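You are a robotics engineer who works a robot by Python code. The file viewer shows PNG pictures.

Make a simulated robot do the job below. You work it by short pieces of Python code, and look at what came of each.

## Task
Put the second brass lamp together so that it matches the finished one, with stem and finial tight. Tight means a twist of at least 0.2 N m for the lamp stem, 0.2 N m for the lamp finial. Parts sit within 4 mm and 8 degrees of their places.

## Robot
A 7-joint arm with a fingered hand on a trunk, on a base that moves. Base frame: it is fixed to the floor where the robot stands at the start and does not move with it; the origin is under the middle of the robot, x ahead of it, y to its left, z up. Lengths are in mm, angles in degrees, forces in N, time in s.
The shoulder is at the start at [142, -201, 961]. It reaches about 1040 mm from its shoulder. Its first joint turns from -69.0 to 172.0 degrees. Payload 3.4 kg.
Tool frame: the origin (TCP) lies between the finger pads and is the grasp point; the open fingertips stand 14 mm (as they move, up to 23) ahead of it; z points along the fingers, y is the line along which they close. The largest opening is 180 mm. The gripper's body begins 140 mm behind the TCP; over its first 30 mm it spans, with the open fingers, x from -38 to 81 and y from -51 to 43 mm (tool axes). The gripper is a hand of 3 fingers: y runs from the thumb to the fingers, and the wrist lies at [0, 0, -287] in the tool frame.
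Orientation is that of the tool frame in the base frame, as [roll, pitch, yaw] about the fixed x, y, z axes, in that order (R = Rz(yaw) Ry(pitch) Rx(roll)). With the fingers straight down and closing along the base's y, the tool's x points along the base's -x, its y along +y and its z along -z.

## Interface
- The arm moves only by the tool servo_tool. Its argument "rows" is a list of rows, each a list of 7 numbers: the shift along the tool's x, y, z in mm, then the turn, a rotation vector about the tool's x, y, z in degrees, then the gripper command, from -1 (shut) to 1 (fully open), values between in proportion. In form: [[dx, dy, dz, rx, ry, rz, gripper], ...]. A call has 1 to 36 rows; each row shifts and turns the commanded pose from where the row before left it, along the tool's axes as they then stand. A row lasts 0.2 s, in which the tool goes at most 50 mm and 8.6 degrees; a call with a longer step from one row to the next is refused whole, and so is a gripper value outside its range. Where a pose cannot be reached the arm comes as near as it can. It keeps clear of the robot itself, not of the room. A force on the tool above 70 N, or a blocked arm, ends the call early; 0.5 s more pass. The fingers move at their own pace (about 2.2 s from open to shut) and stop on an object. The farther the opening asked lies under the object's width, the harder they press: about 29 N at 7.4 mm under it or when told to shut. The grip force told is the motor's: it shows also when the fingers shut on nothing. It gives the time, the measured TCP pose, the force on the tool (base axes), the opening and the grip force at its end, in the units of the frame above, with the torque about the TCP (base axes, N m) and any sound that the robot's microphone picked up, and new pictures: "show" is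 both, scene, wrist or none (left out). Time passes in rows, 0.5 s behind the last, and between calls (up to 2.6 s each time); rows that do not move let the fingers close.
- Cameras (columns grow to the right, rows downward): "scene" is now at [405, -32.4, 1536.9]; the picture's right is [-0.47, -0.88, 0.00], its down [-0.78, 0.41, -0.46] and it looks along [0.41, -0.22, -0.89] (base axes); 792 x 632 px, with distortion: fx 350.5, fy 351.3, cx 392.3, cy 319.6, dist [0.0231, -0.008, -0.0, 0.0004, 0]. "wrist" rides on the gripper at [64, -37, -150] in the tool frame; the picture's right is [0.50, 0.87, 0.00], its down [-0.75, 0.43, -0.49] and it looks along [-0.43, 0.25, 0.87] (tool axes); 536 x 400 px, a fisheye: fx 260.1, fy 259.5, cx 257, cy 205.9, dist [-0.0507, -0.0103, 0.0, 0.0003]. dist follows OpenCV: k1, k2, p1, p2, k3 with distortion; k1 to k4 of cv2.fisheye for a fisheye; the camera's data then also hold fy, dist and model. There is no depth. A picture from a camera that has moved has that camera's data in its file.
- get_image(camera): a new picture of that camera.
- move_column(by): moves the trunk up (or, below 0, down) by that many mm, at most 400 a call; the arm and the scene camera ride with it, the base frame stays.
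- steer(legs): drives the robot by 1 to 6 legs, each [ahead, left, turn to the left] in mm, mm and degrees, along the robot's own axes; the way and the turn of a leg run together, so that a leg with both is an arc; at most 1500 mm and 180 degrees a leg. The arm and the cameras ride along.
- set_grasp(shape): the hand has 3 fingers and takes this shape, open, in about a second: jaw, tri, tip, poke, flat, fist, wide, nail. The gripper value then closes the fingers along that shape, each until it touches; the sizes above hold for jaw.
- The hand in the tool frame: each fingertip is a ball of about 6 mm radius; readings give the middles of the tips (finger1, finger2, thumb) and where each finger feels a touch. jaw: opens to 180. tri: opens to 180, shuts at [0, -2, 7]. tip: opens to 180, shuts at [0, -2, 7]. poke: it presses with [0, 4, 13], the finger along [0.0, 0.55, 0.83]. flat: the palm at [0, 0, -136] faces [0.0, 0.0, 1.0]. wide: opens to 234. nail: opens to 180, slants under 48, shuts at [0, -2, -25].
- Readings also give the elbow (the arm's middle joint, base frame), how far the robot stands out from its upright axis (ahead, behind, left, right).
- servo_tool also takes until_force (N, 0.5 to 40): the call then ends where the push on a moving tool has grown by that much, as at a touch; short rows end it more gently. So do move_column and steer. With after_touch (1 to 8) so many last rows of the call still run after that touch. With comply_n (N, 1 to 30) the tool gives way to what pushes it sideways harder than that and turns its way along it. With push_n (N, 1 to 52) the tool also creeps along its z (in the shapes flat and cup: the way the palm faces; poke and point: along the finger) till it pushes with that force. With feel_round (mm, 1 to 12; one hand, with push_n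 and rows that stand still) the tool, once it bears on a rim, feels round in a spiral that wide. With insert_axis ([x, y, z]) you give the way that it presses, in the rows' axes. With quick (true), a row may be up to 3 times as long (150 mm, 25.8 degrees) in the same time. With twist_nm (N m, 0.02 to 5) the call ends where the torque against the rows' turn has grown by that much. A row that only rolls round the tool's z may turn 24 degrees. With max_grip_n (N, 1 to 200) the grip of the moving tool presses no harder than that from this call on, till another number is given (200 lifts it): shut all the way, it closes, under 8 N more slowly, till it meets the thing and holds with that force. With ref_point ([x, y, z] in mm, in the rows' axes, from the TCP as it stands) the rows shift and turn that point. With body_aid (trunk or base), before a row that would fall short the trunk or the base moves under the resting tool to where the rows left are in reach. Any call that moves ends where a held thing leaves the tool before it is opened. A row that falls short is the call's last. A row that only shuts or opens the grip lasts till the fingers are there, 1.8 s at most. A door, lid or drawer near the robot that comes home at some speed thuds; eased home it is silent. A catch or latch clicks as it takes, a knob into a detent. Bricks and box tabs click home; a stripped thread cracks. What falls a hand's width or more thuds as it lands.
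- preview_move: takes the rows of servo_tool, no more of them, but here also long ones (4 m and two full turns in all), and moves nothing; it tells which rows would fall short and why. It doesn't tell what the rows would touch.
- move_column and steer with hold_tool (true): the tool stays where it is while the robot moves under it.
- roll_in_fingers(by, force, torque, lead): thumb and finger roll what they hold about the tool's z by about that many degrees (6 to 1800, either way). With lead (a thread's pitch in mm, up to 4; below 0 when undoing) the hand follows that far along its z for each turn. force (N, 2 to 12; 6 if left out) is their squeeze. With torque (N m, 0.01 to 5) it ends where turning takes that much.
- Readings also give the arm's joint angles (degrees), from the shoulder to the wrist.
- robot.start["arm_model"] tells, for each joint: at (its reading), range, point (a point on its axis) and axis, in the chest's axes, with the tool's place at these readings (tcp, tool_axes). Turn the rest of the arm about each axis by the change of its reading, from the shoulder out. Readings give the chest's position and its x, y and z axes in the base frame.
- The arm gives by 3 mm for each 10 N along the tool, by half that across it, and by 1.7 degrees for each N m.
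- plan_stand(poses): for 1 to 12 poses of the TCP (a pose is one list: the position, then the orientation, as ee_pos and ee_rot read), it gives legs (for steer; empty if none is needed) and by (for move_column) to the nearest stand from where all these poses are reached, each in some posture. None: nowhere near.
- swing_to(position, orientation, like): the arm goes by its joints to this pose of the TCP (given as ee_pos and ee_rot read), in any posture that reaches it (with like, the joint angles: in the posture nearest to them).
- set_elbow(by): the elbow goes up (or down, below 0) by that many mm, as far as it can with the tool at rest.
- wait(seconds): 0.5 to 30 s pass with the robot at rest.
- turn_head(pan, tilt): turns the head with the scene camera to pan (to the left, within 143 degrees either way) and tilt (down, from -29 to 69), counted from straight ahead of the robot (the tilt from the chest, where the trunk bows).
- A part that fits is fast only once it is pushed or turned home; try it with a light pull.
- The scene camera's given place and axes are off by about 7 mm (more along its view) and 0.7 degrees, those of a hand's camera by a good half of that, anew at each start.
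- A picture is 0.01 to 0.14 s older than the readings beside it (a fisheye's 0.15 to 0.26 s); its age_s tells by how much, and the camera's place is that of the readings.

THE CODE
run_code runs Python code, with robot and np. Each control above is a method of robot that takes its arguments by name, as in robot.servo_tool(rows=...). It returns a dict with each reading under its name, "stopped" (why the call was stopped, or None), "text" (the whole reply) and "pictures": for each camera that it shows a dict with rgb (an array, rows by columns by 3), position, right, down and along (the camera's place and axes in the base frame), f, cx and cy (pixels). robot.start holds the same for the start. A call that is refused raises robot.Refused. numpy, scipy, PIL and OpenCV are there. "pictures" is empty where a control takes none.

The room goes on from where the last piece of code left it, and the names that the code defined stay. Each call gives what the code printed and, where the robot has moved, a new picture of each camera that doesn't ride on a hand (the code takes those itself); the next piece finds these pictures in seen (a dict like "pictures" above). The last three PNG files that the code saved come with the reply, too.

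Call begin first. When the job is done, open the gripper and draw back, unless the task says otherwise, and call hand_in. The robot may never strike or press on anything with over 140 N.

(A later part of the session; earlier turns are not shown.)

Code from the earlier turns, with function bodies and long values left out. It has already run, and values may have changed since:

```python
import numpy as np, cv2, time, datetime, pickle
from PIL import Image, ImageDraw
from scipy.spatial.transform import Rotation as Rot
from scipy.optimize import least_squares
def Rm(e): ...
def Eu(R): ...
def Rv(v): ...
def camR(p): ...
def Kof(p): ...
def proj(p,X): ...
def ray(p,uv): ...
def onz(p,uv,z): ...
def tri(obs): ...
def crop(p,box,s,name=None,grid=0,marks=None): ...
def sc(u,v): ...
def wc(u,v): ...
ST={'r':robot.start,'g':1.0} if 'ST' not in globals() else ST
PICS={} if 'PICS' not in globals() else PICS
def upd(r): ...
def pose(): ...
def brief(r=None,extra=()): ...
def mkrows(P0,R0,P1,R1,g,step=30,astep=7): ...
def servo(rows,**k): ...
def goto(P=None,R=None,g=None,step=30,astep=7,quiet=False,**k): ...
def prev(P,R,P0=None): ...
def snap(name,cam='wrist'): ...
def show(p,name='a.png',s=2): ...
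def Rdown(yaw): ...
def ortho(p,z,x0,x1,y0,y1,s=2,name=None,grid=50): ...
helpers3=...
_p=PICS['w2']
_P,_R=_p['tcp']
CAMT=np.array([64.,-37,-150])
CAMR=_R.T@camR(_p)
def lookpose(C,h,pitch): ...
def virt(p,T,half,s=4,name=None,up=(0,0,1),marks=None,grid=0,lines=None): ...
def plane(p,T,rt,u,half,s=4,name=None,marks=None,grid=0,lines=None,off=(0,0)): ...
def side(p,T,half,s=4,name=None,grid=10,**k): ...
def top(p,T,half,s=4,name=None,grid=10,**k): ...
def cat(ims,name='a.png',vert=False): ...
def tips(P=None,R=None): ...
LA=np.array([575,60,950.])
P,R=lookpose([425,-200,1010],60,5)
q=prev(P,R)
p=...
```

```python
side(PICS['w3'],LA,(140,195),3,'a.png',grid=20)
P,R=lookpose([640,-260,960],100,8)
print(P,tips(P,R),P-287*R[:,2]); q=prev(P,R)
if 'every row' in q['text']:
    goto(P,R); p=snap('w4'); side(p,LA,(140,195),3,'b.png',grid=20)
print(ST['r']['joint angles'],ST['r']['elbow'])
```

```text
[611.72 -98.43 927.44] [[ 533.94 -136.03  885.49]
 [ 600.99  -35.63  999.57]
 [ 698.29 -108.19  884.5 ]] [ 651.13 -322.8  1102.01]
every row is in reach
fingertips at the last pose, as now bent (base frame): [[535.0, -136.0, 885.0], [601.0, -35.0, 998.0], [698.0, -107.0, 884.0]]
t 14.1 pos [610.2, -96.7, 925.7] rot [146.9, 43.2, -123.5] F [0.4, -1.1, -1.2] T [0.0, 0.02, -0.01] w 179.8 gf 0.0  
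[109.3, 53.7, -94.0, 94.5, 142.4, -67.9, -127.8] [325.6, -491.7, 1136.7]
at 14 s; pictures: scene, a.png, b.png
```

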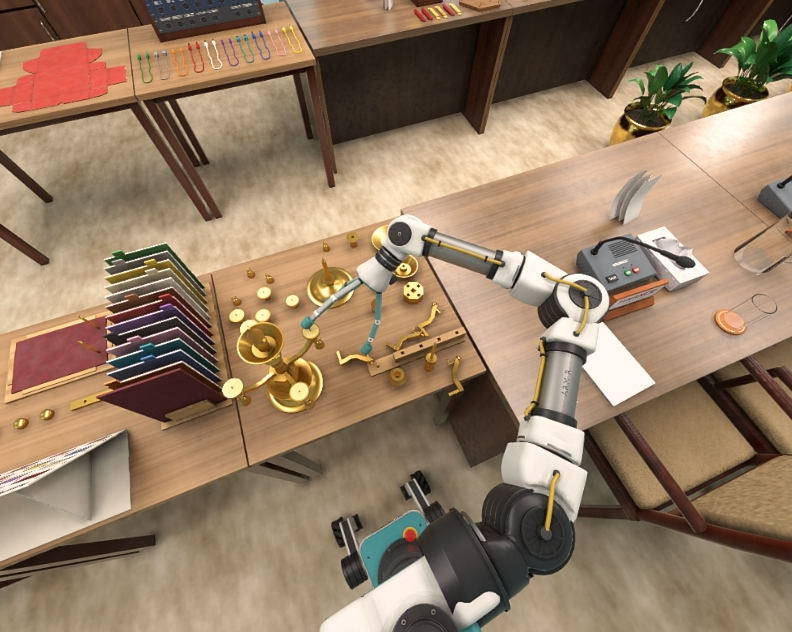

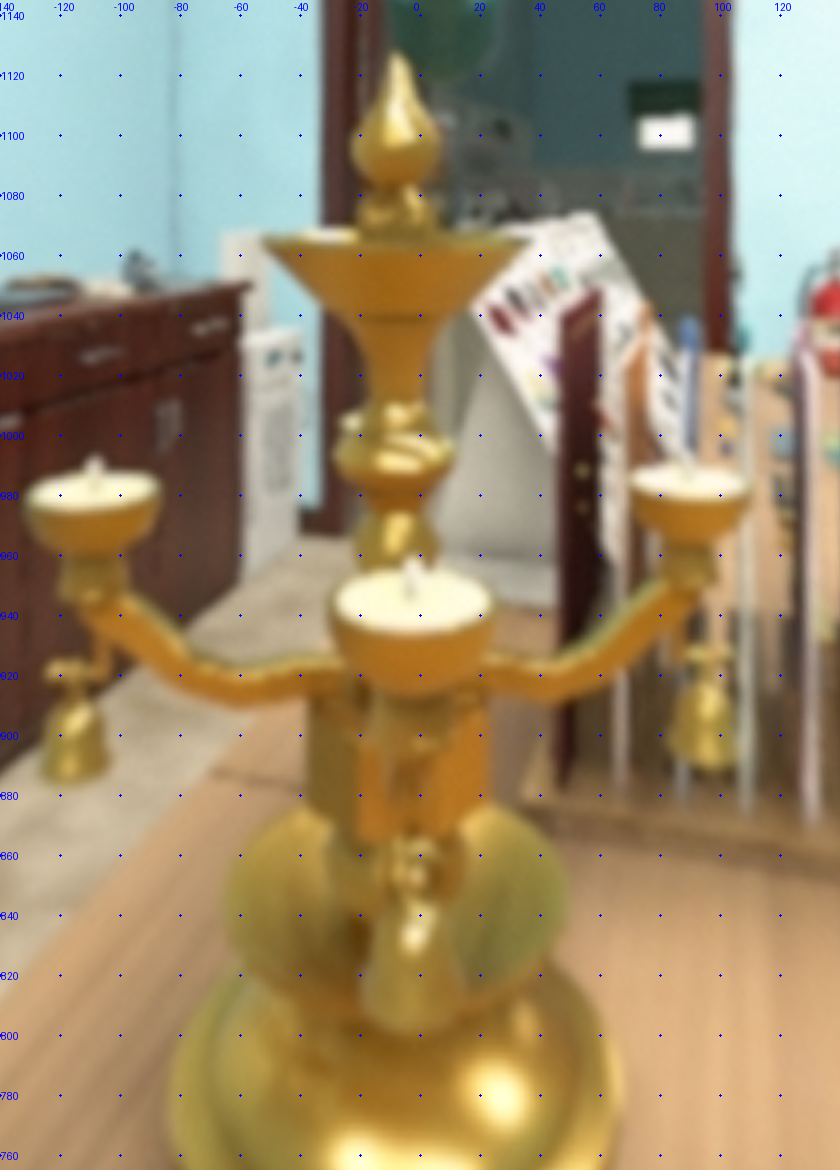

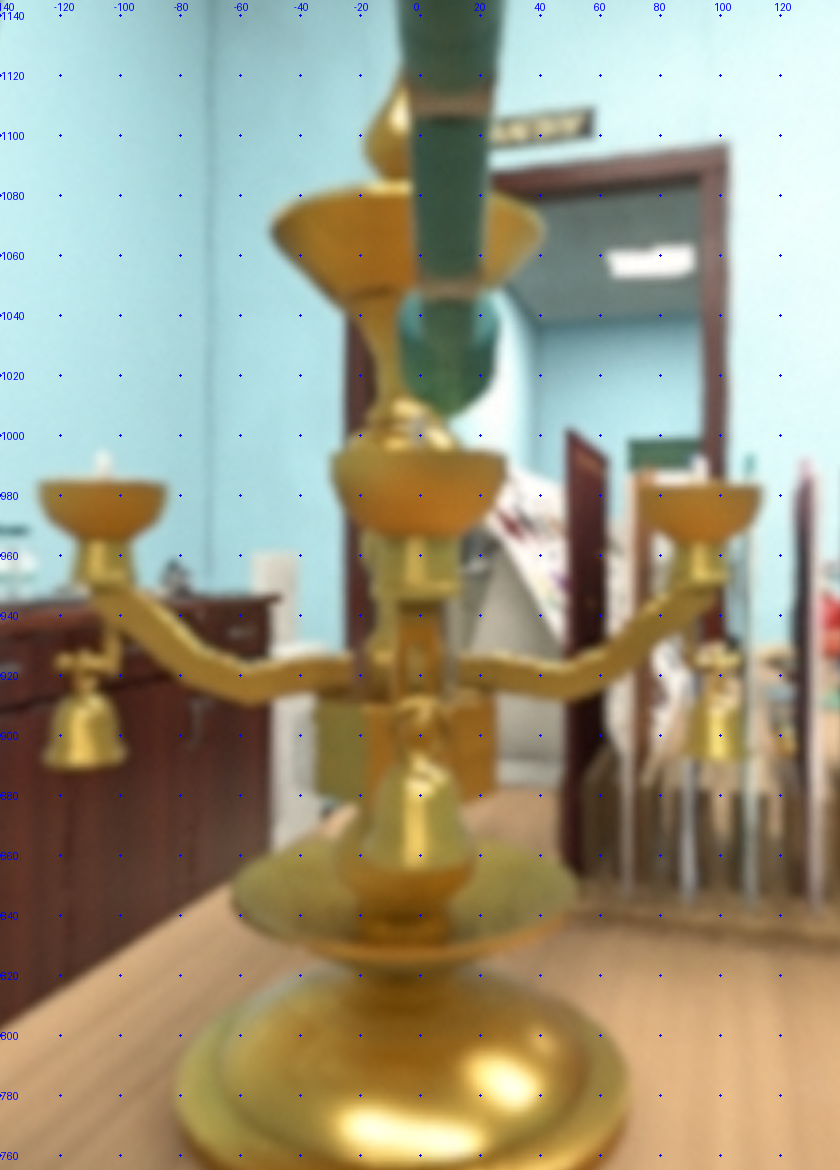

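```python
P,R=pose()
goto(P+[0,-25,25],R,step=15)
goto(P+[10,-80,60],R)
helpers4=r'''
# obstacles as upright cylinders: name:(x,y,r,z0,z1)
OBS={'L1core':(569,59,50,770,1130),'L1foot':(569,59,78,770,870),'L1arms':(569,59,128,880,996),
     'L2foot':(815,-148,78,770,830),'L2post':(815,-148,10,770,925),'stem':(447,-285,16,770,925)}
def handpts(P,R,ft=None):
    ft=np.array(ST['r']['fingertips'] if ft is None else ft,float); pts=[]; rad=[]
    for t,a in zip(ft,(30,150,270)):
        b=np.array([33*np.cos(np.radians(a)),33*np.sin(np.radians(a)),-140])
        for s in np.linspace(0,1,9):
            q=b+(t-b)*s+np.array([b[0],b[1],0])/33*12*np.sin(np.pi*s); pts.append(q); rad.append(12)
    for z in (-150,-190,-240,-287): pts.append([0,0,z]); rad.append(50)
    pts.append(CAMT); rad.append(25)
    return P+np.array(pts)@R.T,np.array(rad)
def clear1(P,R,skip=(),ft=None):
    X,rad=handpts(P,R,ft); best=(1e9,None)
    for k,(x,y,r,z0,z1) in OBS.items():
        if k in skip: continue
        dr=np.hypot(X[:,0]-x,X[:,1]-y)-r; dz=np.maximum(z0-X[:,2],X[:,2]-z1)
        d=np.where((dr>0)|(dz>0),np.hypot(np.maximum(dr,0),np.maximum(dz,0)),np.maximum(dr,dz))-rad
        if d.min()<best[0]: best=(round(float(d.min()),1),k)
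    return best
def clear(P,R,skip=(),ft=None):
    P0,R0=pose(); dv=Rot.from_matrix(R0.T@R).as_rotvec(degrees=True)
    return min(clear1(P0+(np.array(P)-P0)*s,R0@Rv(dv*s),skip,ft) for s in np.linspace(0.05,1,20))
def reach(P,R):
    Pa,R0=pose()
    rows=mkrows(Pa,R0,np.array(P,float),R,ST['g'],step=max(40,np.linalg.norm(np.array(P)-Pa)/30),astep=8)
    t=robot.preview_move(rows=rows)['text']; return 'every row' in t,t.split('\n')[0]
def go(P=None,R=None,margin=12,skip=(),**k):
    P0,R0=pose(); P=P0 if P is None else np.array(P,float); R=R0 if R is None else R
    c=clear(P,R,skip)
    if c[0]<margin: raise Exception('too close %s'%(c,))
    ok,t=reach(P,R)
    if not ok: raise Exception(t)
    r=goto(P,R,**k)
    if r['stopped'] and not (k.get('until_force') or k.get('twist_nm')): raise Exception(r['stopped'])
    return r
'''
open('h4.py','w').write(helpers4); exec(helpers4)
for C,h,f in (([760,-215,1000],125,8),([770,-210,1020],127,8),([440,-250,960],68,8),([420,-230,960],62,12)):
    P,R=lookpose(C,h,f); print(P,clear(P,R),clear1(P,R),reach(P,R))
```

```text
t 15.3 pos [611.9, -123.8, 951.8] rot [146.9, 43.3, -123.6] F [-0.2, -0.9, -1.0] T [-0.01, 0.02, 0.02] w 179.8 gf 0.1  
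t 16.6 pos [619.8, -176.1, 985.6] rot [146.9, 43.3, -123.6] F [0.0, -0.2, -1.2] T [0.01, -0.04, 0.02] w 179.8 gf 0.1  
[666.08 -80.52 967.44] (31.6, 'L1arms') (31.6, 'L1arms') (True, 'every row is in reach')
[671.45 -78.88 987.44] (46.1, 'L1core') (46.1, 'L1core') (True, 'every row is in reach')
[501.63 -97.99 927.44] (-8.4, 'L1arms') (-8.4, 'L1arms') (True, 'every row is in reach')
[495.93 -87.63 916.08] (-24.4, 'L1arms') (-24.4, 'L1arms') (False, 'would fall short: row 5 (row 5: joint 4 at its end (1 is at the shoulder); short by 17.0 mm and 4.0 degrees; another posture of the arm reaches the last pose; with body_aid the robot looks for a place from which the rows are in reach)')
at 17 s; pictures: scene
```

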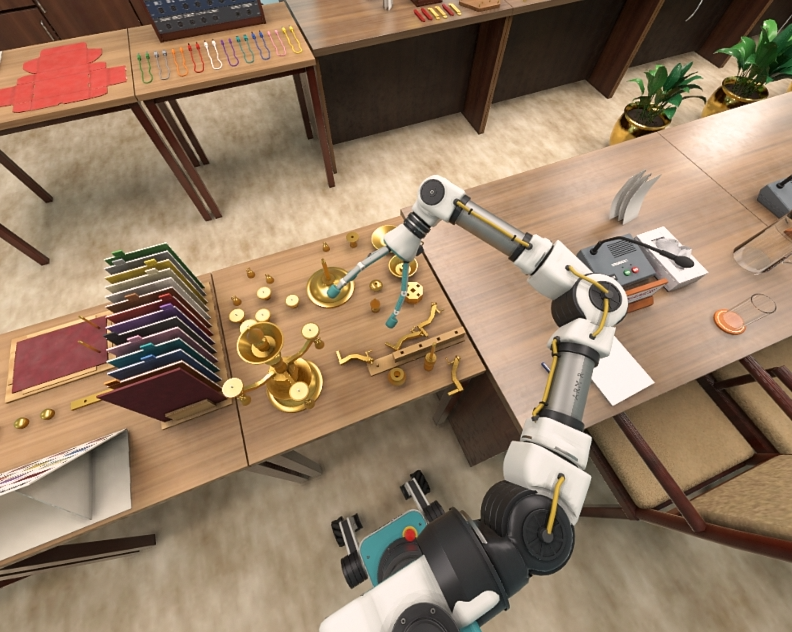

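```python
LA=np.array([569,59,950.])
P,R=lookpose([760,-215,1000],129,3); go(P,R); p=snap('w5'); side(p,LA,(125,190),3.2,'a.png',grid=20)
P,R=lookpose([730,-250,935],122,8); print(clear(P,R)); go(P,R); p=snap('w6'); side(p,LA,(125,190),3.2,'b.png',grid=20)
```

```text
t 19.0 pos [654.8, -84.2, 982.2] rot [141.6, 46.7, -98.1] F [0.0, 0.3, -0.2] T [-0.01, -0.03, 0.01] w 179.8 gf 0.0  
(-19.4, 'L1arms')
Traceback (most recent call last):
  File "code10", line 4, in <module>
    P,R=lookpose([730,-250,935],122,8); print(clear(P,R)); go(P,R); p=snap('w6'); side(p,LA,(125,190),3.2,'b.png',grid=20)
                                                           ~~^^^^^
Exception: too close (-19.4, 'L1arms')
at 19 s; pictures: scene, a.png
```

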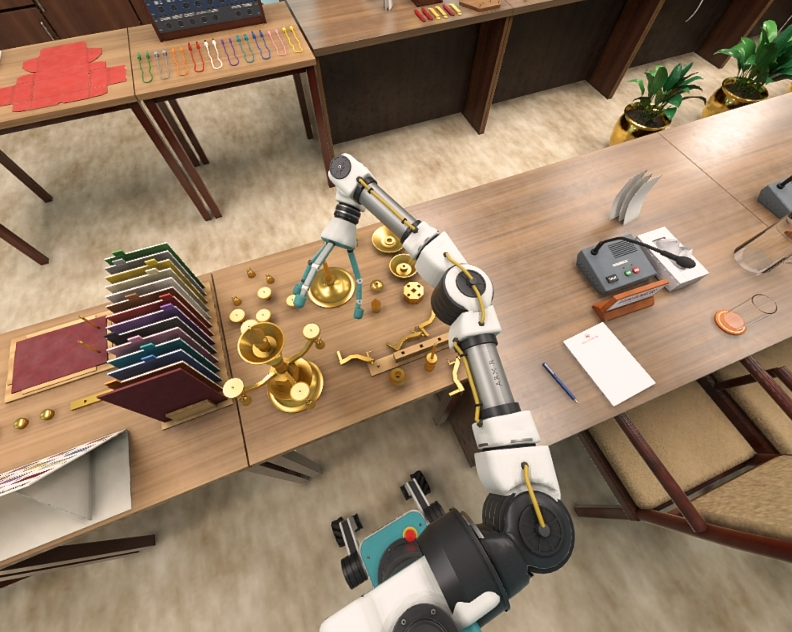

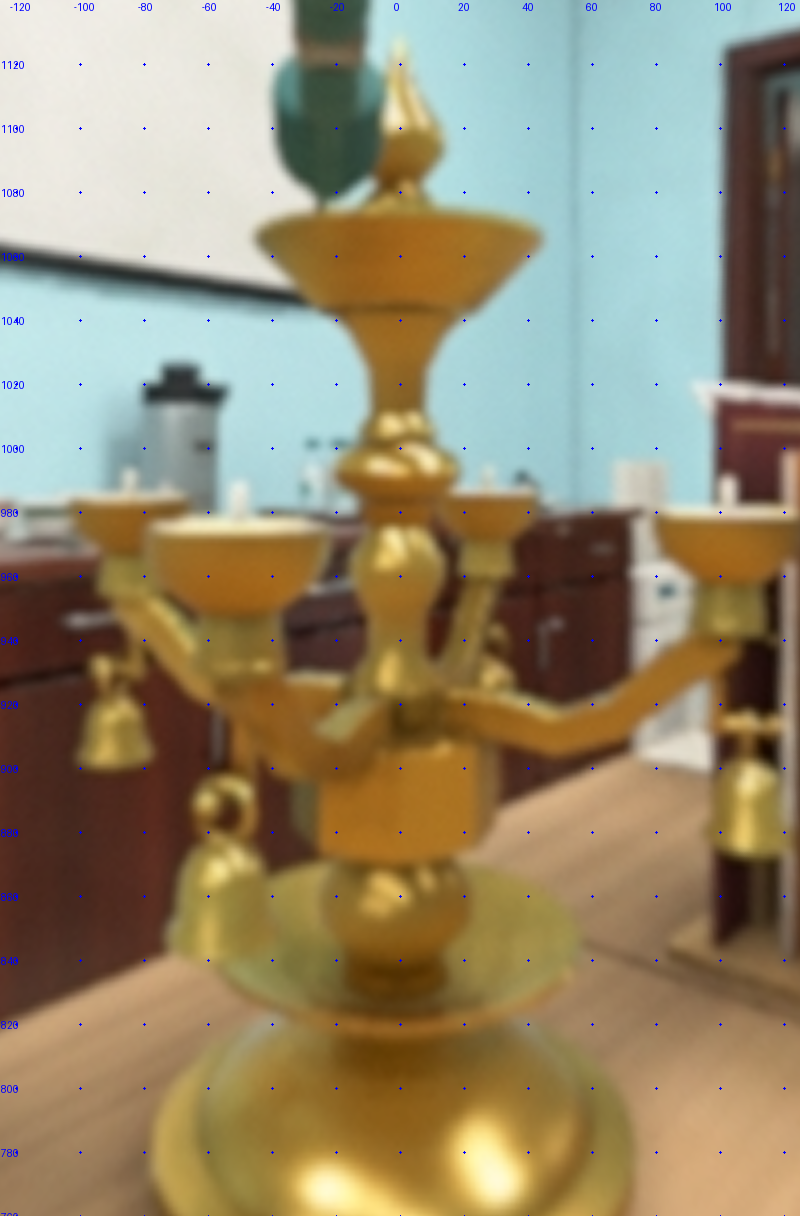

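```python
go([640,-200,1020],Rdown(240))
go([640,-270,960],Rdown(240)); snap('v1')
go([640,-270,960],Rdown(180)); p=snap('v2'); show(p,'a.png')
print(ST['r']['joint angles'])
go([560,-300,960],Rdown(120)); p=snap('v3'); show(p,'b.png')
print(ST['r']['text'])
```

```text
t 22.5 pos [640.5, -200.9, 1021.3] rot [-179.9, 0.2, -119.7] F [0.4, -0.3, -0.4] T [0.02, 0.03, 0.04] w 179.8 gf 0.2  
t 24.1 pos [639.2, -269.9, 957.9] rot [-179.9, 0.2, -120.2] F [-0.3, 0.2, -0.7] T [0.01, -0.03, 0.02] w 179.8 gf 0.1  
t 26.5 pos [641.2, -272.0, 959.7] rot [179.9, -0.4, -179.8] F [-0.5, 0.1, 0.3] T [-0.01, 0.01, 0.02] w 179.8 gf 0.0  
[135.4, 46.0, -113.3, 97.4, 113.2, -89.9, -43.7]
t 28.7 pos [560.3, -298.8, 960.3] rot [179.7, 0.2, 119.8] F [0.2, 0.4, 0.2] T [-0.01, 0.01, 0.0] w 179.8 gf 0.0  
time_s: 28.7
ee_pos: [560.3, -298.8, 960.3]
ee_rot: [179.7, 0.2, 119.8]
contact_force: [0.2, 0.4, 0.2]
ft_torque: [-0.01, 0.01, 0.0]
width: 179.8
grasp_force: 0.0
shape: jaw
fingertips: [[82.9, 48.0, 6.8], [-83.2, 47.9, 6.7], [0.5, -96.9, 6.6]]
joint angles: [145.7, 56.2, -121.4, 114.1, 113.9, -87.7, 20.9]
elbow: [254.4, -504.7, 1250.3]
joints allow a turn about the tool's z of: [160.0, -190.0]
trunk travel left (down, up): [-205.0, 337.0]
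robot x, y, heading: [-0.2, 1.9, -0.1]
stands out: [652.0, 256.0, 239.0, 594.0]
chest position: [59.7, -5.6, 1096.9]
chest axes: [[0.9821, 0.001, -0.1882], [0.0, 1.0, 0.0051], [0.1882, -0.005, 0.9821]]
head pan, tilt: [-27.8, 62.1]
at 29 s; pictures: scene, a.png, b.png
```

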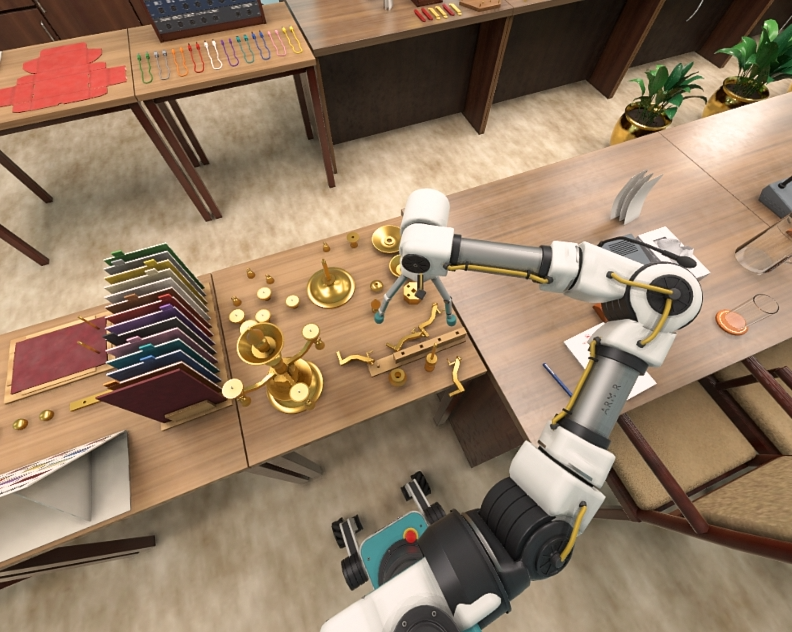

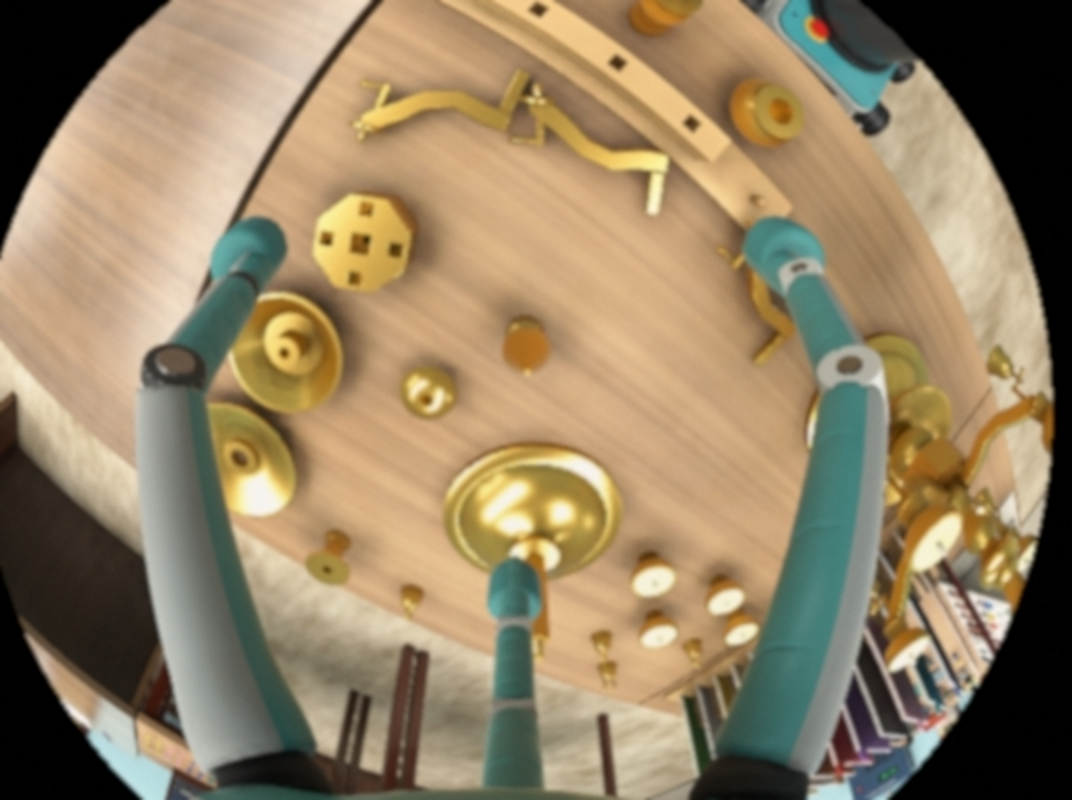

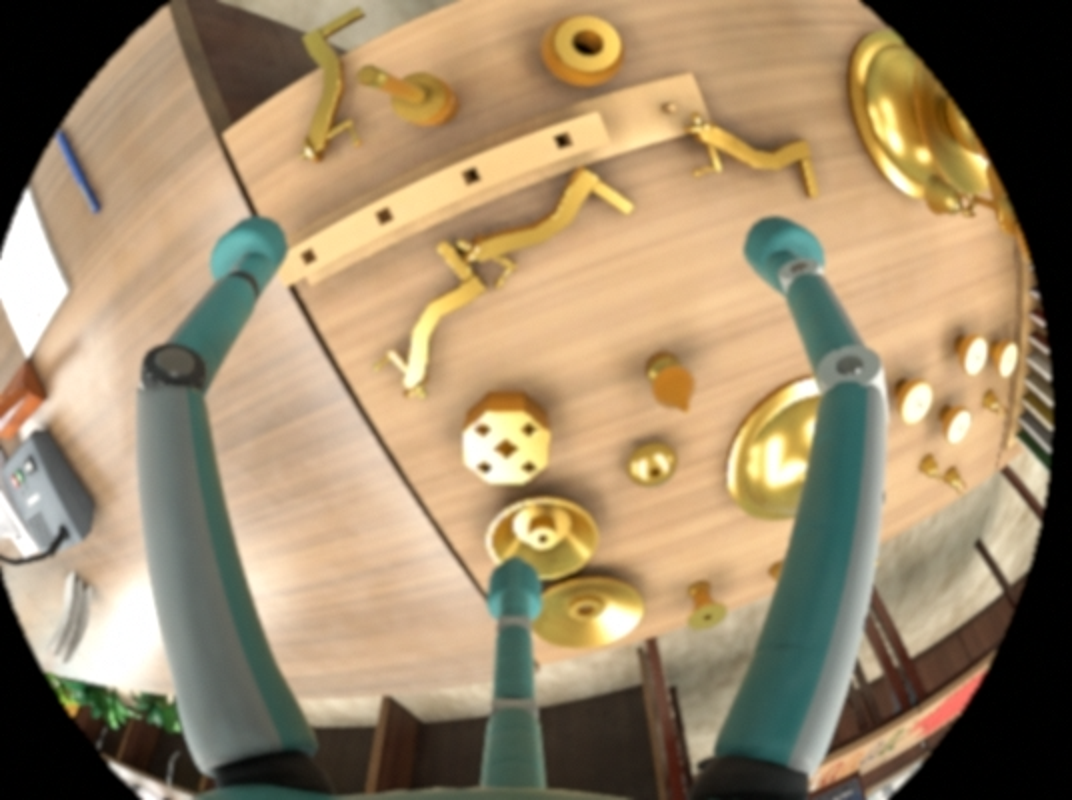

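```python
go([590,-330,940],Rdown(60),quiet=True); snap('v4')
go([600,-300,930],Rdown(0),quiet=True); snap('v5')
go([600,-280,930],Rdown(-45),quiet=True); snap('v6'); print(ST['r']['joint angles'])
go([600,-300,930],Rdown(40),quiet=True)
go([570,-300,930],Rdown(130),quiet=True); snap('v7')
go([580,-280,930],Rdown(200),quiet=True); snap('v8')
go([600,-300,930],Rdown(265),quiet=True); snap('v9'); print(ST['r']['joint angles'])
ims=[top(PICS[k],[600,-320,810],(130,130),1.8,grid=50) for k in ('v1','v4','v5','v6','v8','v9')]
cat([cat(ims[:3],None),cat(ims[3:],None)],'a.png',True)
```

```text
[155.3, 37.1, -146.7, 106.2, 127.4, -67.5, 173.3]
Traceback (most recent call last):
  File "code12", line 8, in <module>
    go([600,-300,930],Rdown(265),quiet=True); snap('v9'); print(ST['r']['joint angles'])
    ~~^^^^^^^^^^^^^^^^^^^^^^^^^^^^^^^^^^^^^^
Exception: too close (11.1, 'stem')
at 44 s; pictures: scene
```

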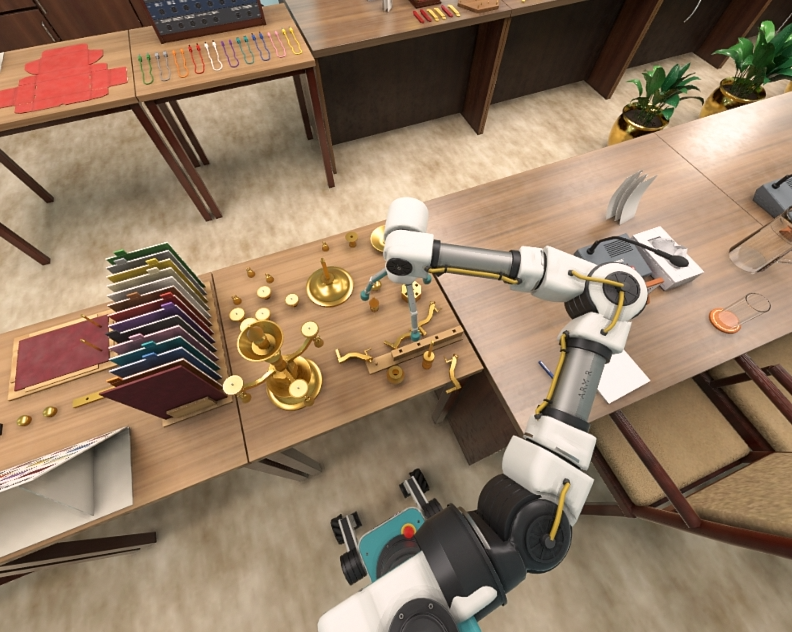

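```python
go([600,-300,950],Rdown(200),quiet=True)
go([600,-300,950],Rdown(265),quiet=True); snap('v9'); print(ST['r']['joint angles'])
ims=[top(PICS[k],[600,-320,815],(130,130),1.8,grid=50) for k in ('v1','v4','v5','v6','v8','v9')]
cat([cat(ims[:3],None),cat(ims[3:],None)],'a.png',True)
```

```text
[119.2, 56.3, -95.9, 106.6, 102.8, -97.2, -124.6]
at 48 s; pictures: scene, a.png
```

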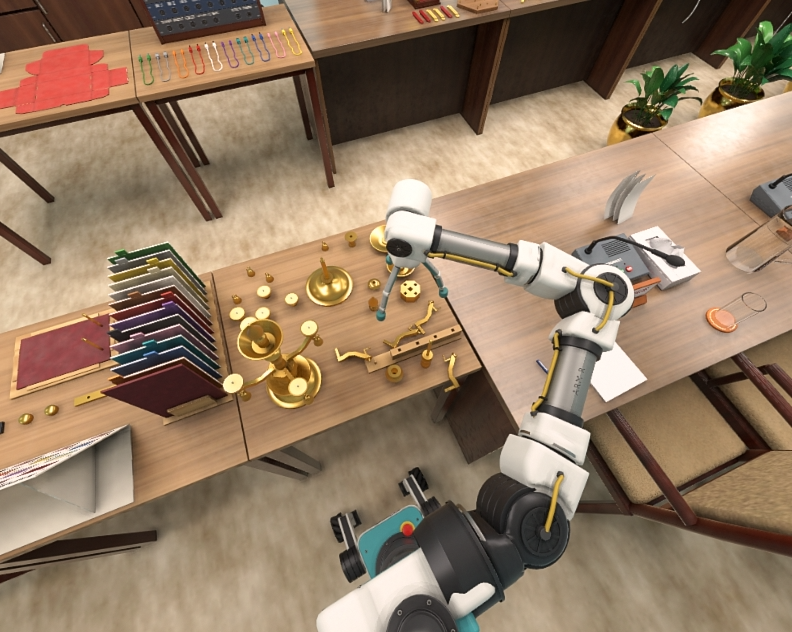

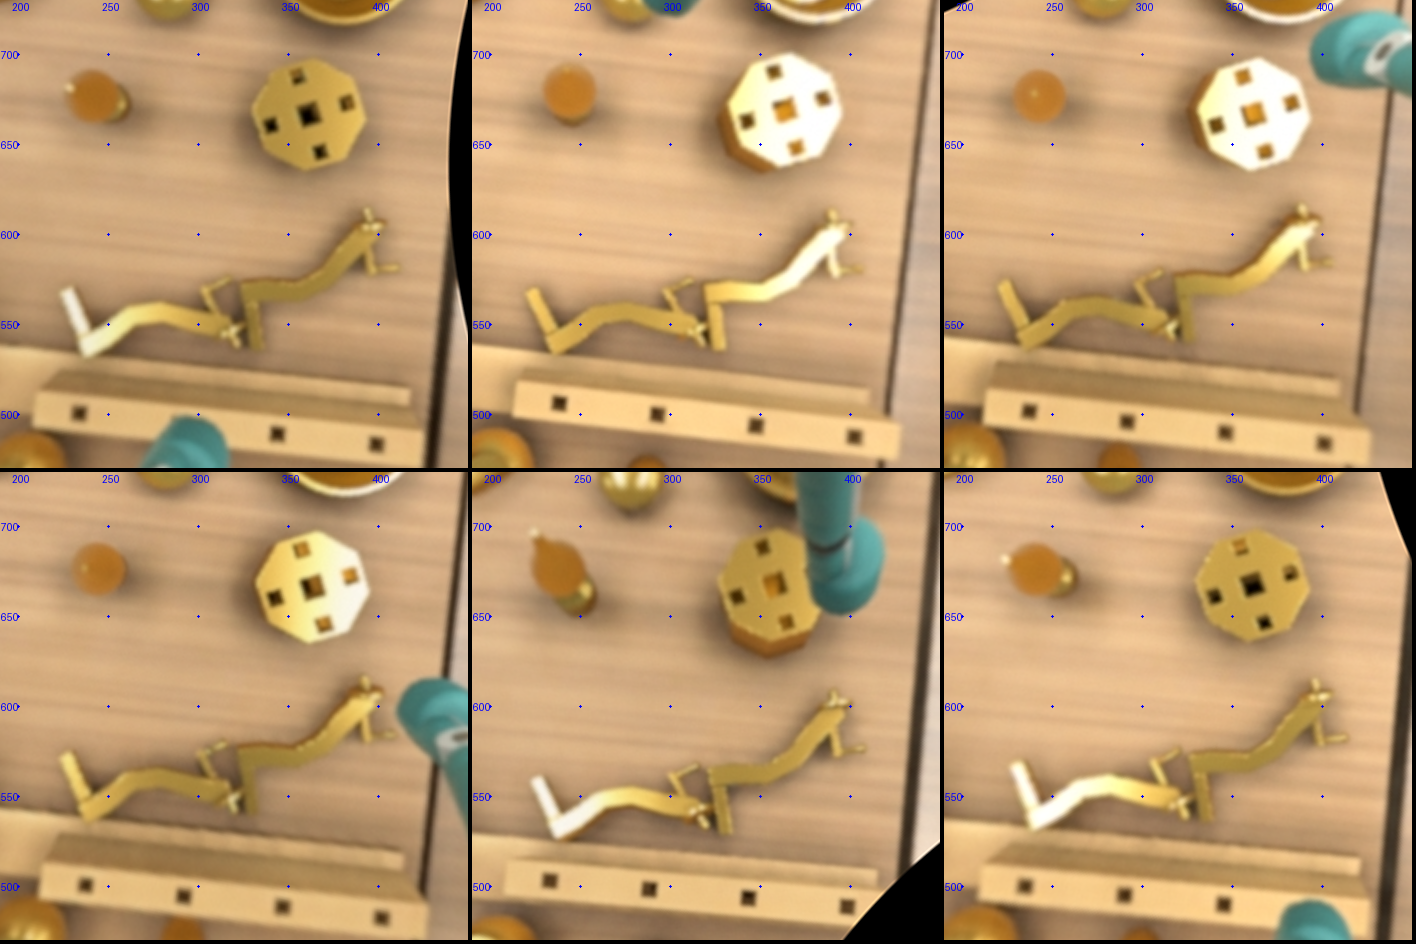

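```python
from scipy import ndimage as ndi
def blob(p,X,half=7,s=4,dark=True,it=3,chan=1):
    X=np.array(X,float)
    for i in range(it):
        a=np.array(plane(p,X,[0,-1,0],[1,0,0],(half,half),s)).astype(float)[:,:,chan]
        n=a.shape[0]; yy,xx=np.mgrid[:n,:n]; rr=np.hypot(xx-n/2,yy-n/2)/s
        bg=np.median(a[(rr>half*.85)&(rr<half*1.1)]); d=(bg-a) if dark else (a-bg); d[rr>half]=0
        mx=d.max(); m=d>0.4*mx
        lab,k=ndi.label(m); j=lab[np.unravel_index(np.argmax(ndi.gaussian_filter(d,4)),d.shape)]
        if j==0: return None
        m=lab==j; cy,cx=ndi.center_of_mass(m)
        X=X+np.array([(n/2-cy)/s,-(cx-n/2)/s,0])
    return proj(p,X)[0],mx,m.sum()/s/s,X
# first guess of rack holes
def tp(k,u,v,c): # pixel in the mosaic -> image pixel
    return proj(PICS[k],[600+130-(v-c[1])/1.8,-320+130-(u-c[0])/1.8,815])[0]
g1=tri([(PICS['v1'],tp('v1',80,413,(0,0))),(PICS['v4'],tp('v4',559,403,(472,0))),(PICS['v5'],tp('v5',1029,411,(944,0))),(PICS['v8'],tp('v8',550,880,(472,472)))])
g4=tri([(PICS['v1'],tp('v1',376,444,(0,0))),(PICS['v4'],tp('v4',855,437,(472,0))),(PICS['v5'],tp('v5',1324,443,(944,0))),(PICS['v8'],tp('v8',848,907,(472,472)))])
print(g1,g4)
LM=[g1[0]+(g4[0]-g1[0])*i/3 for i in range(4)]+[np.array(q,float) for q in ([667,-361,815],[688,-355,815],[673,-382,815],[646,-367,815],[661,-340,815])]
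views=['v%d'%i for i in range(1,10)]
obs=[]
for k in views:
    line=[]
    for j,X in enumerate(LM):
        uv=proj(PICS[k],X)[0]
        if not(8<uv[0]<528 and 8<uv[1]<392): line.append('-'); continue
        b=blob(PICS[k],X,half=8 if j!=4 else 10)
        exp=60 if j!=4 else 110
        if b and b[1]>60 and 0.6*exp<b[2]<1.5*exp and np.linalg.norm(b[3]-X)<5: obs.append((k,j,b[0])); line.append('%.0f'%b[2])
        else: line.append('x%.0f'%(b[2] if b else 0))
    print(k,line)
def recam(p,x):
    P,R=p['tcp']; q=dict(p); Rc=camR(p)@Rv(x[3:6]); q['position']=p['position']+R@x[:3]
    q['right'],q['down'],q['along']=Rc.T; return q
def res(x):
    cams={k:recam(PICS[k],x) for k in views}; L=x[6:].reshape(-1,3)
    return np.concatenate([proj(cams[k],L[j])[0]-uv for k,j,uv in obs]+[x[:3]/4*.4,x[3:6]/.4*.4])
x0=np.r_[np.zeros(6),np.ravel(LM)]
s=least_squares(res,x0,loss='soft_l1',f_scale=.5)
print(s.x[:6]); print(s.x[6:].reshape(-1,3)); rr=res(s.x)[:-6].reshape(-1,2); print(np.sqrt((rr**2).mean()),np.abs(rr).max())
for k in views: print(k,rr[[i for i,o in enumerate(obs) if o[0]==k]].mean(0))
cov=np.linalg.inv(s.jac.T@s.jac)*.4**2; print(np.sqrt(np.diag(cov))[:9])
```

```text
(array([ 506.15, -237.92,  823.65]), [1.1, 2.5, 0.6, 2.0]) (array([ 490.3 , -396.59,  825.5 ]), [1.0, 0.9, 0.7, 0.3])
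v1 ['58', 'x142', '57', '59', '114', '45', '59', '47', '48']
v2 ['x62', '61', '-', '-', '124', '56', '57', '58', '59']
v3 ['53', '56', '63', 'x61', '132', '58', 'x54', '60', '57']
v4 ['58', '58', '64', '61', '132', '57', '58', '59', '63']
v5 ['57', '57', '57', '58', '147', '68', '67', '64', '68']
v6 ['53', '58', '58', '57', '130', '70', '69', '71', '61']
v7 ['57', '55', '66', 'x104', '132', '52', '60', '59', '58']
v8 ['64', '63', '59', '-', '110', '54', 'x99', '54', '55']
v9 ['59', '60', '61', 'x100', '119', '53', '45', '44', '50']
[ 5.48 -2.6   2.49 -0.87 -0.2  -0.57]
[[ 502.46 -236.81  814.88]
 [ 497.53 -291.33  814.96]
 [ 492.52 -346.57  815.09]
 [ 486.87 -400.97  815.76]
 [ 669.03 -361.96  810.08]
 [ 689.91 -355.17  810.74]
 [ 675.42 -383.05  810.86]
 [ 647.91 -368.59  809.29]
 [ 662.62 -340.65  808.88]]
0.9984670876360308 4.0225448429377195
v1 [0.01 0.53]
v2 [-0.52 -0.43]
v3 [2.16 0.95]
v4 [-0.44 -0.31]
v5 [1.2  0.03]
v6 [-0.69 -0.13]
v7 [0.06 0.04]
v8 [ 0.03 -1.21]
v9 [0.41 0.23]
[0.87 0.99 4.5  0.19 0.19 0.16 0.41 0.42 4.62]
at 48 s; pictures: none, as the robot has not moved
```

```python
CAL=s.x[:6].copy()
go([660,-220,950],Rdown(180),quiet=True)
def grip(g,n=1,**k):
    r=servo([[0,0,0,0,0,0,g]]*n,**k); return r
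ims=[]
for g in (0.5,0,-0.4,-0.6,-0.8,-1):
    r=grip(g,3); print(g,r['width'],r['fingertips'],r['grasp_force'],r['ee_pos'])
    if g in(-0.6,-1): ims.append(crop(snap('f%g'%g),(157,100,357,400),2.4))
r=upd(robot.set_grasp(shape='nail')); print(r['text'])
for g in (0,-0.4,-0.6,-0.8,-0.9,-1):
    r=grip(g,3); print(g,r['width'],r['fingertips'],r['grasp_force'],r['ee_pos'])
    if g in(-0.8,): ims.append(crop(snap('n%g'%g),(157,100,357,400),2.4))
cat(ims,'a.png')
```

```text
0.5 134.1 [[63.5, 36.5, 7.1], [-63.7, 37.1, 6.5], [-0.7, -73.7, 7.5]] 0.1 [661.3, -221.4, 950.5]
0 88.9 [[44.1, 25.6, 7.0], [-45.3, 25.7, 7.5], [0.0, -51.3, 7.2]] 0.1 [661.3, -221.4, 950.5]
-0.4 54.5 [[27.7, 16.3, 6.9], [-27.4, 15.6, 7.3], [0.3, -32.0, 6.8]] 0.0 [661.3, -221.4, 950.5]
-0.6 35.8 [[21.3, 11.6, 7.2], [-21.6, 12.0, 6.5], [-0.3, -23.9, 7.2]] 0.0 [661.3, -221.4, 950.5]
-0.8 16.0 [[12.9, 7.5, 6.7], [-12.0, 8.3, 6.8], [0.0, -15.8, 7.9]] 0.1 [661.3, -221.4, 950.5]
-1 0.0 [[4.3, 4.1, 7.8], [-3.2, 4.3, 7.4], [-0.3, -2.0, 5.9]] 28.9 [661.3, -221.4, 950.5]
time_s: 61.1
ee_pos: [661.3, -221.4, 950.5]
ee_rot: [179.7, -0.4, -180.0]
contact_force: [-0.2, -0.2, -0.4]
ft_torque: [0.01, -0.02, -0.02]
width: 177.1
grasp_force: 0.2
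shape: nail
fingertips: [[77.9, 44.5, 11.0], [-80.1, 46.4, 8.1], [0.3, -93.0, 7.9]]
joint angles: [122.7, 41.7, -100.4, 94.4, 107.0, -93.5, -38.4]
elbow: [361.9, -432.5, 1211.3]
trunk travel left (down, up): [-207.0, 335.0]
robot x, y, heading: [-0.2, 1.9, -0.1]
stands out: [751.0, 256.0, 239.0, 516.0]
chest position: [57.9, -4.4, 1101.4]
chest axes: [[0.9828, 0.0008, -0.1845], [0.0, 1.0, 0.0042], [0.1845, -0.0041, 0.9828]]
head pan, tilt: [-27.8, 62.1]
0 89.4 [[44.1, 24.7, 6.8], [-43.8, 26.0, 6.6], [0.6, -50.9, 7.0]] 0.1 [661.3, -221.4, 950.5]
-0.4 53.8 [[28.9, 17.0, -17.6], [-29.5, 17.3, -16.9], [0.1, -33.7, -17.0]] 0.0 [661.3, -221.4, 950.5]
-0.6 35.4 [[20.9, 12.4, -24.5], [-19.9, 11.7, -25.6], [-0.1, -25.5, -23.9]] 0.0 [661.3, -221.4, 950.5]
-0.8 17.3 [[12.9, 7.2, -25.6], [-13.3, 8.1, -25.5], [0.6, -15.0, -25.4]] 0.1 [661.3, -221.4, 950.5]
-0.9 9.2 [[9.6, 4.6, -25.4], [-9.4, 5.3, -25.2], [-0.5, -11.1, -24.8]] 0.1 [661.3, -221.4, 950.5]
-1 0.0 [[4.5, 2.9, -26.0], [-5.0, 3.3, -26.4], [0.0, -2.1, -26.3]] 28.8 [661.3, -221.4, 950.5]
at 70 s; pictures: scene, a.png
```

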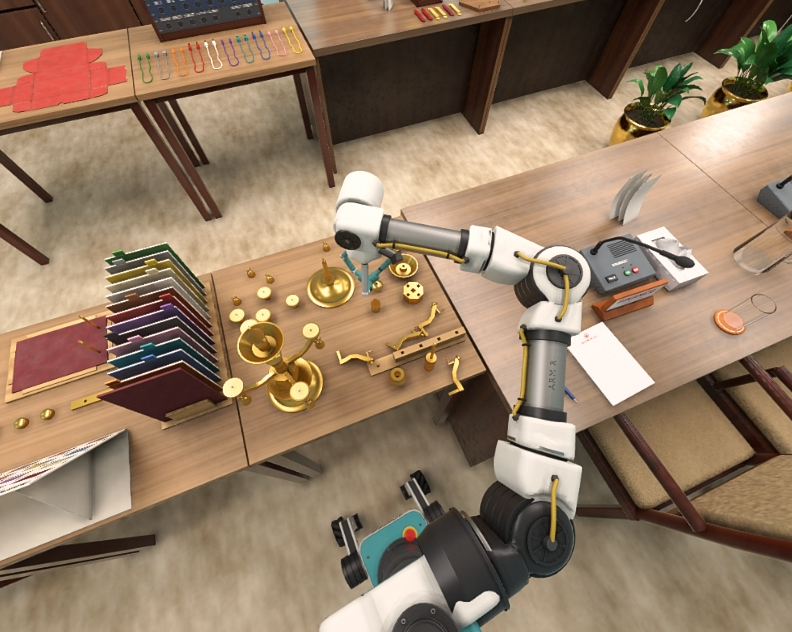

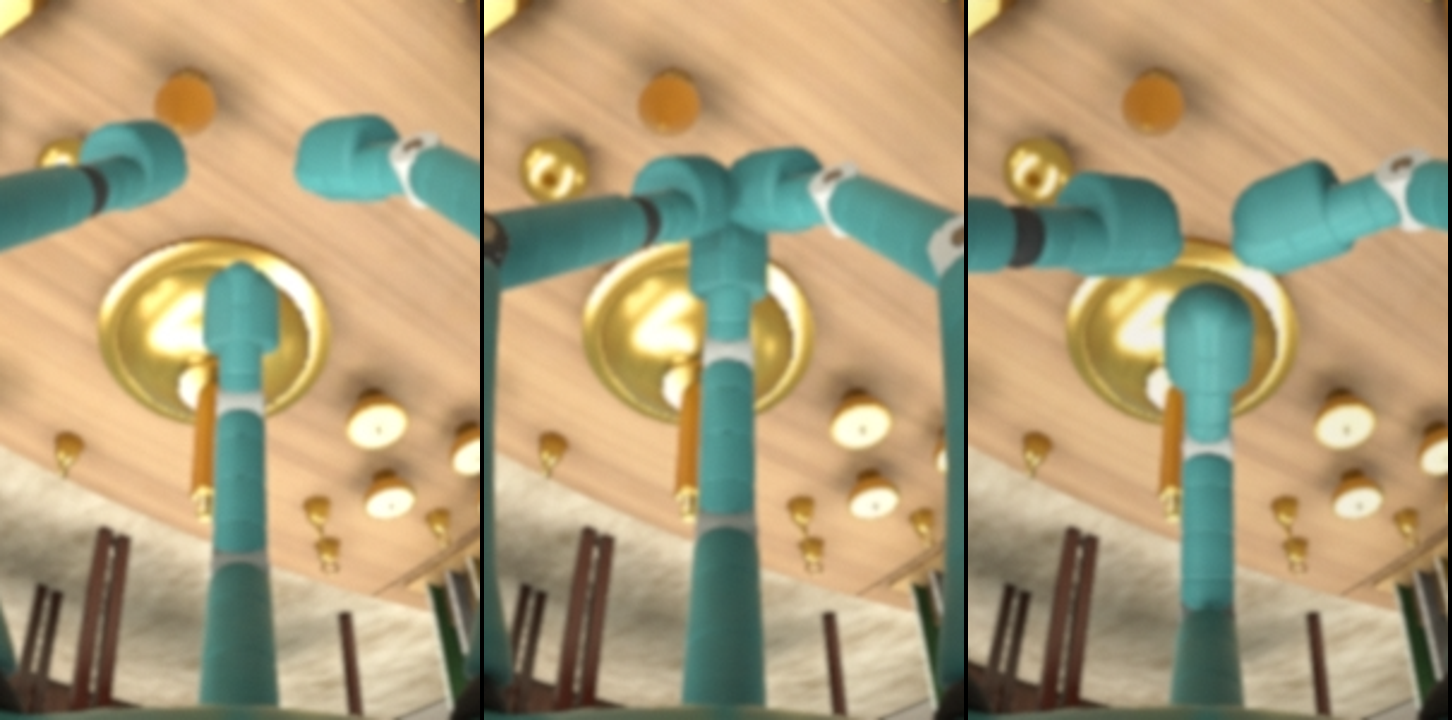

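```python
r=upd(robot.set_grasp(shape='jaw')); ST['g']=1
grip(-0.7,3)
C=seen['scene']['position']; print(C,seen['scene']['along'])
go([640,-220,1150],Rdown(180),quiet=True)
T=np.array([560,-130,1440.]); a=T-C; a/=np.linalg.norm(a)
z=np.cross([0,0,1],a); z/=np.linalg.norm(z)
for sg in (1,-1):
    x=sg*a; y=np.cross(z,x); Rq=np.c_[x,y,z]; print(Eu(Rq),np.linalg.norm(T-C),clear(T,Rq),reach(T,Rq))
```

```text
[ 197.7  -39.  1706.1] [ 0.41 -0.21 -0.89]
[-90.    35.46 -14.1 ] 458.64092708784716 (202.2, 'L1arms') (True, 'every row is in reach')
[ 90.   -35.46 165.9 ] 458.64092708784716 (201.6, 'L1core') (True, 'every row is in reach')
at 76 s; pictures: scene
```

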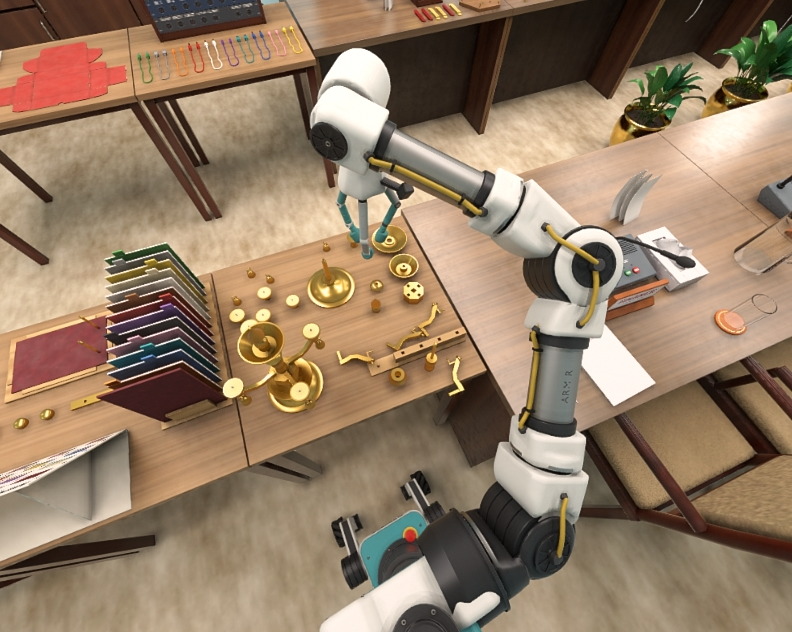

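```python
T=np.array([450,-90,1450.]); a=T-C; a/=np.linalg.norm(a)
z=np.cross([0,0,1],a); z/=np.linalg.norm(z)
x=-a; Rq=np.c_[x,np.cross(z,x),z]
print(reach(T,Rq))
go(T,Rq)
ims=[]
for sh,g in (('jaw',-0.7),('jaw',0),('nail',-0.7)):
    if sh!=ST['r']['shape']: upd(robot.set_grasp(shape=sh))
    grip(g,3); p=snap('hs',cam='scene'); P,R=pose()
    ims.append(plane(p,P-70*R[:,2],R[:,1],-R[:,2],(80,110),3,grid=20,off=(0,70),marks=tips()))
cat(ims,'a.png')
upd(robot.set_grasp(shape='jaw')); ST['g']=1; grip(-0.7,3); brief()
```

```text
(True, 'every row is in reach')
t 79.3 pos [450.1, -88.8, 1447.2] rot [90.2, -44.8, 168.1] F [0.0, -0.7, -0.3] T [-0.01, -0.02, -0.01] w 27.8 gf 0.0  
t 89.9 pos [450.1, -87.8, 1449.4] rot [90.2, -44.8, 168.5] F [0.3, 0.6, 0.2] T [0.0, 0.02, -0.02] w 27.9 gf 0.1
at 90 s; pictures: scene, a.png
```

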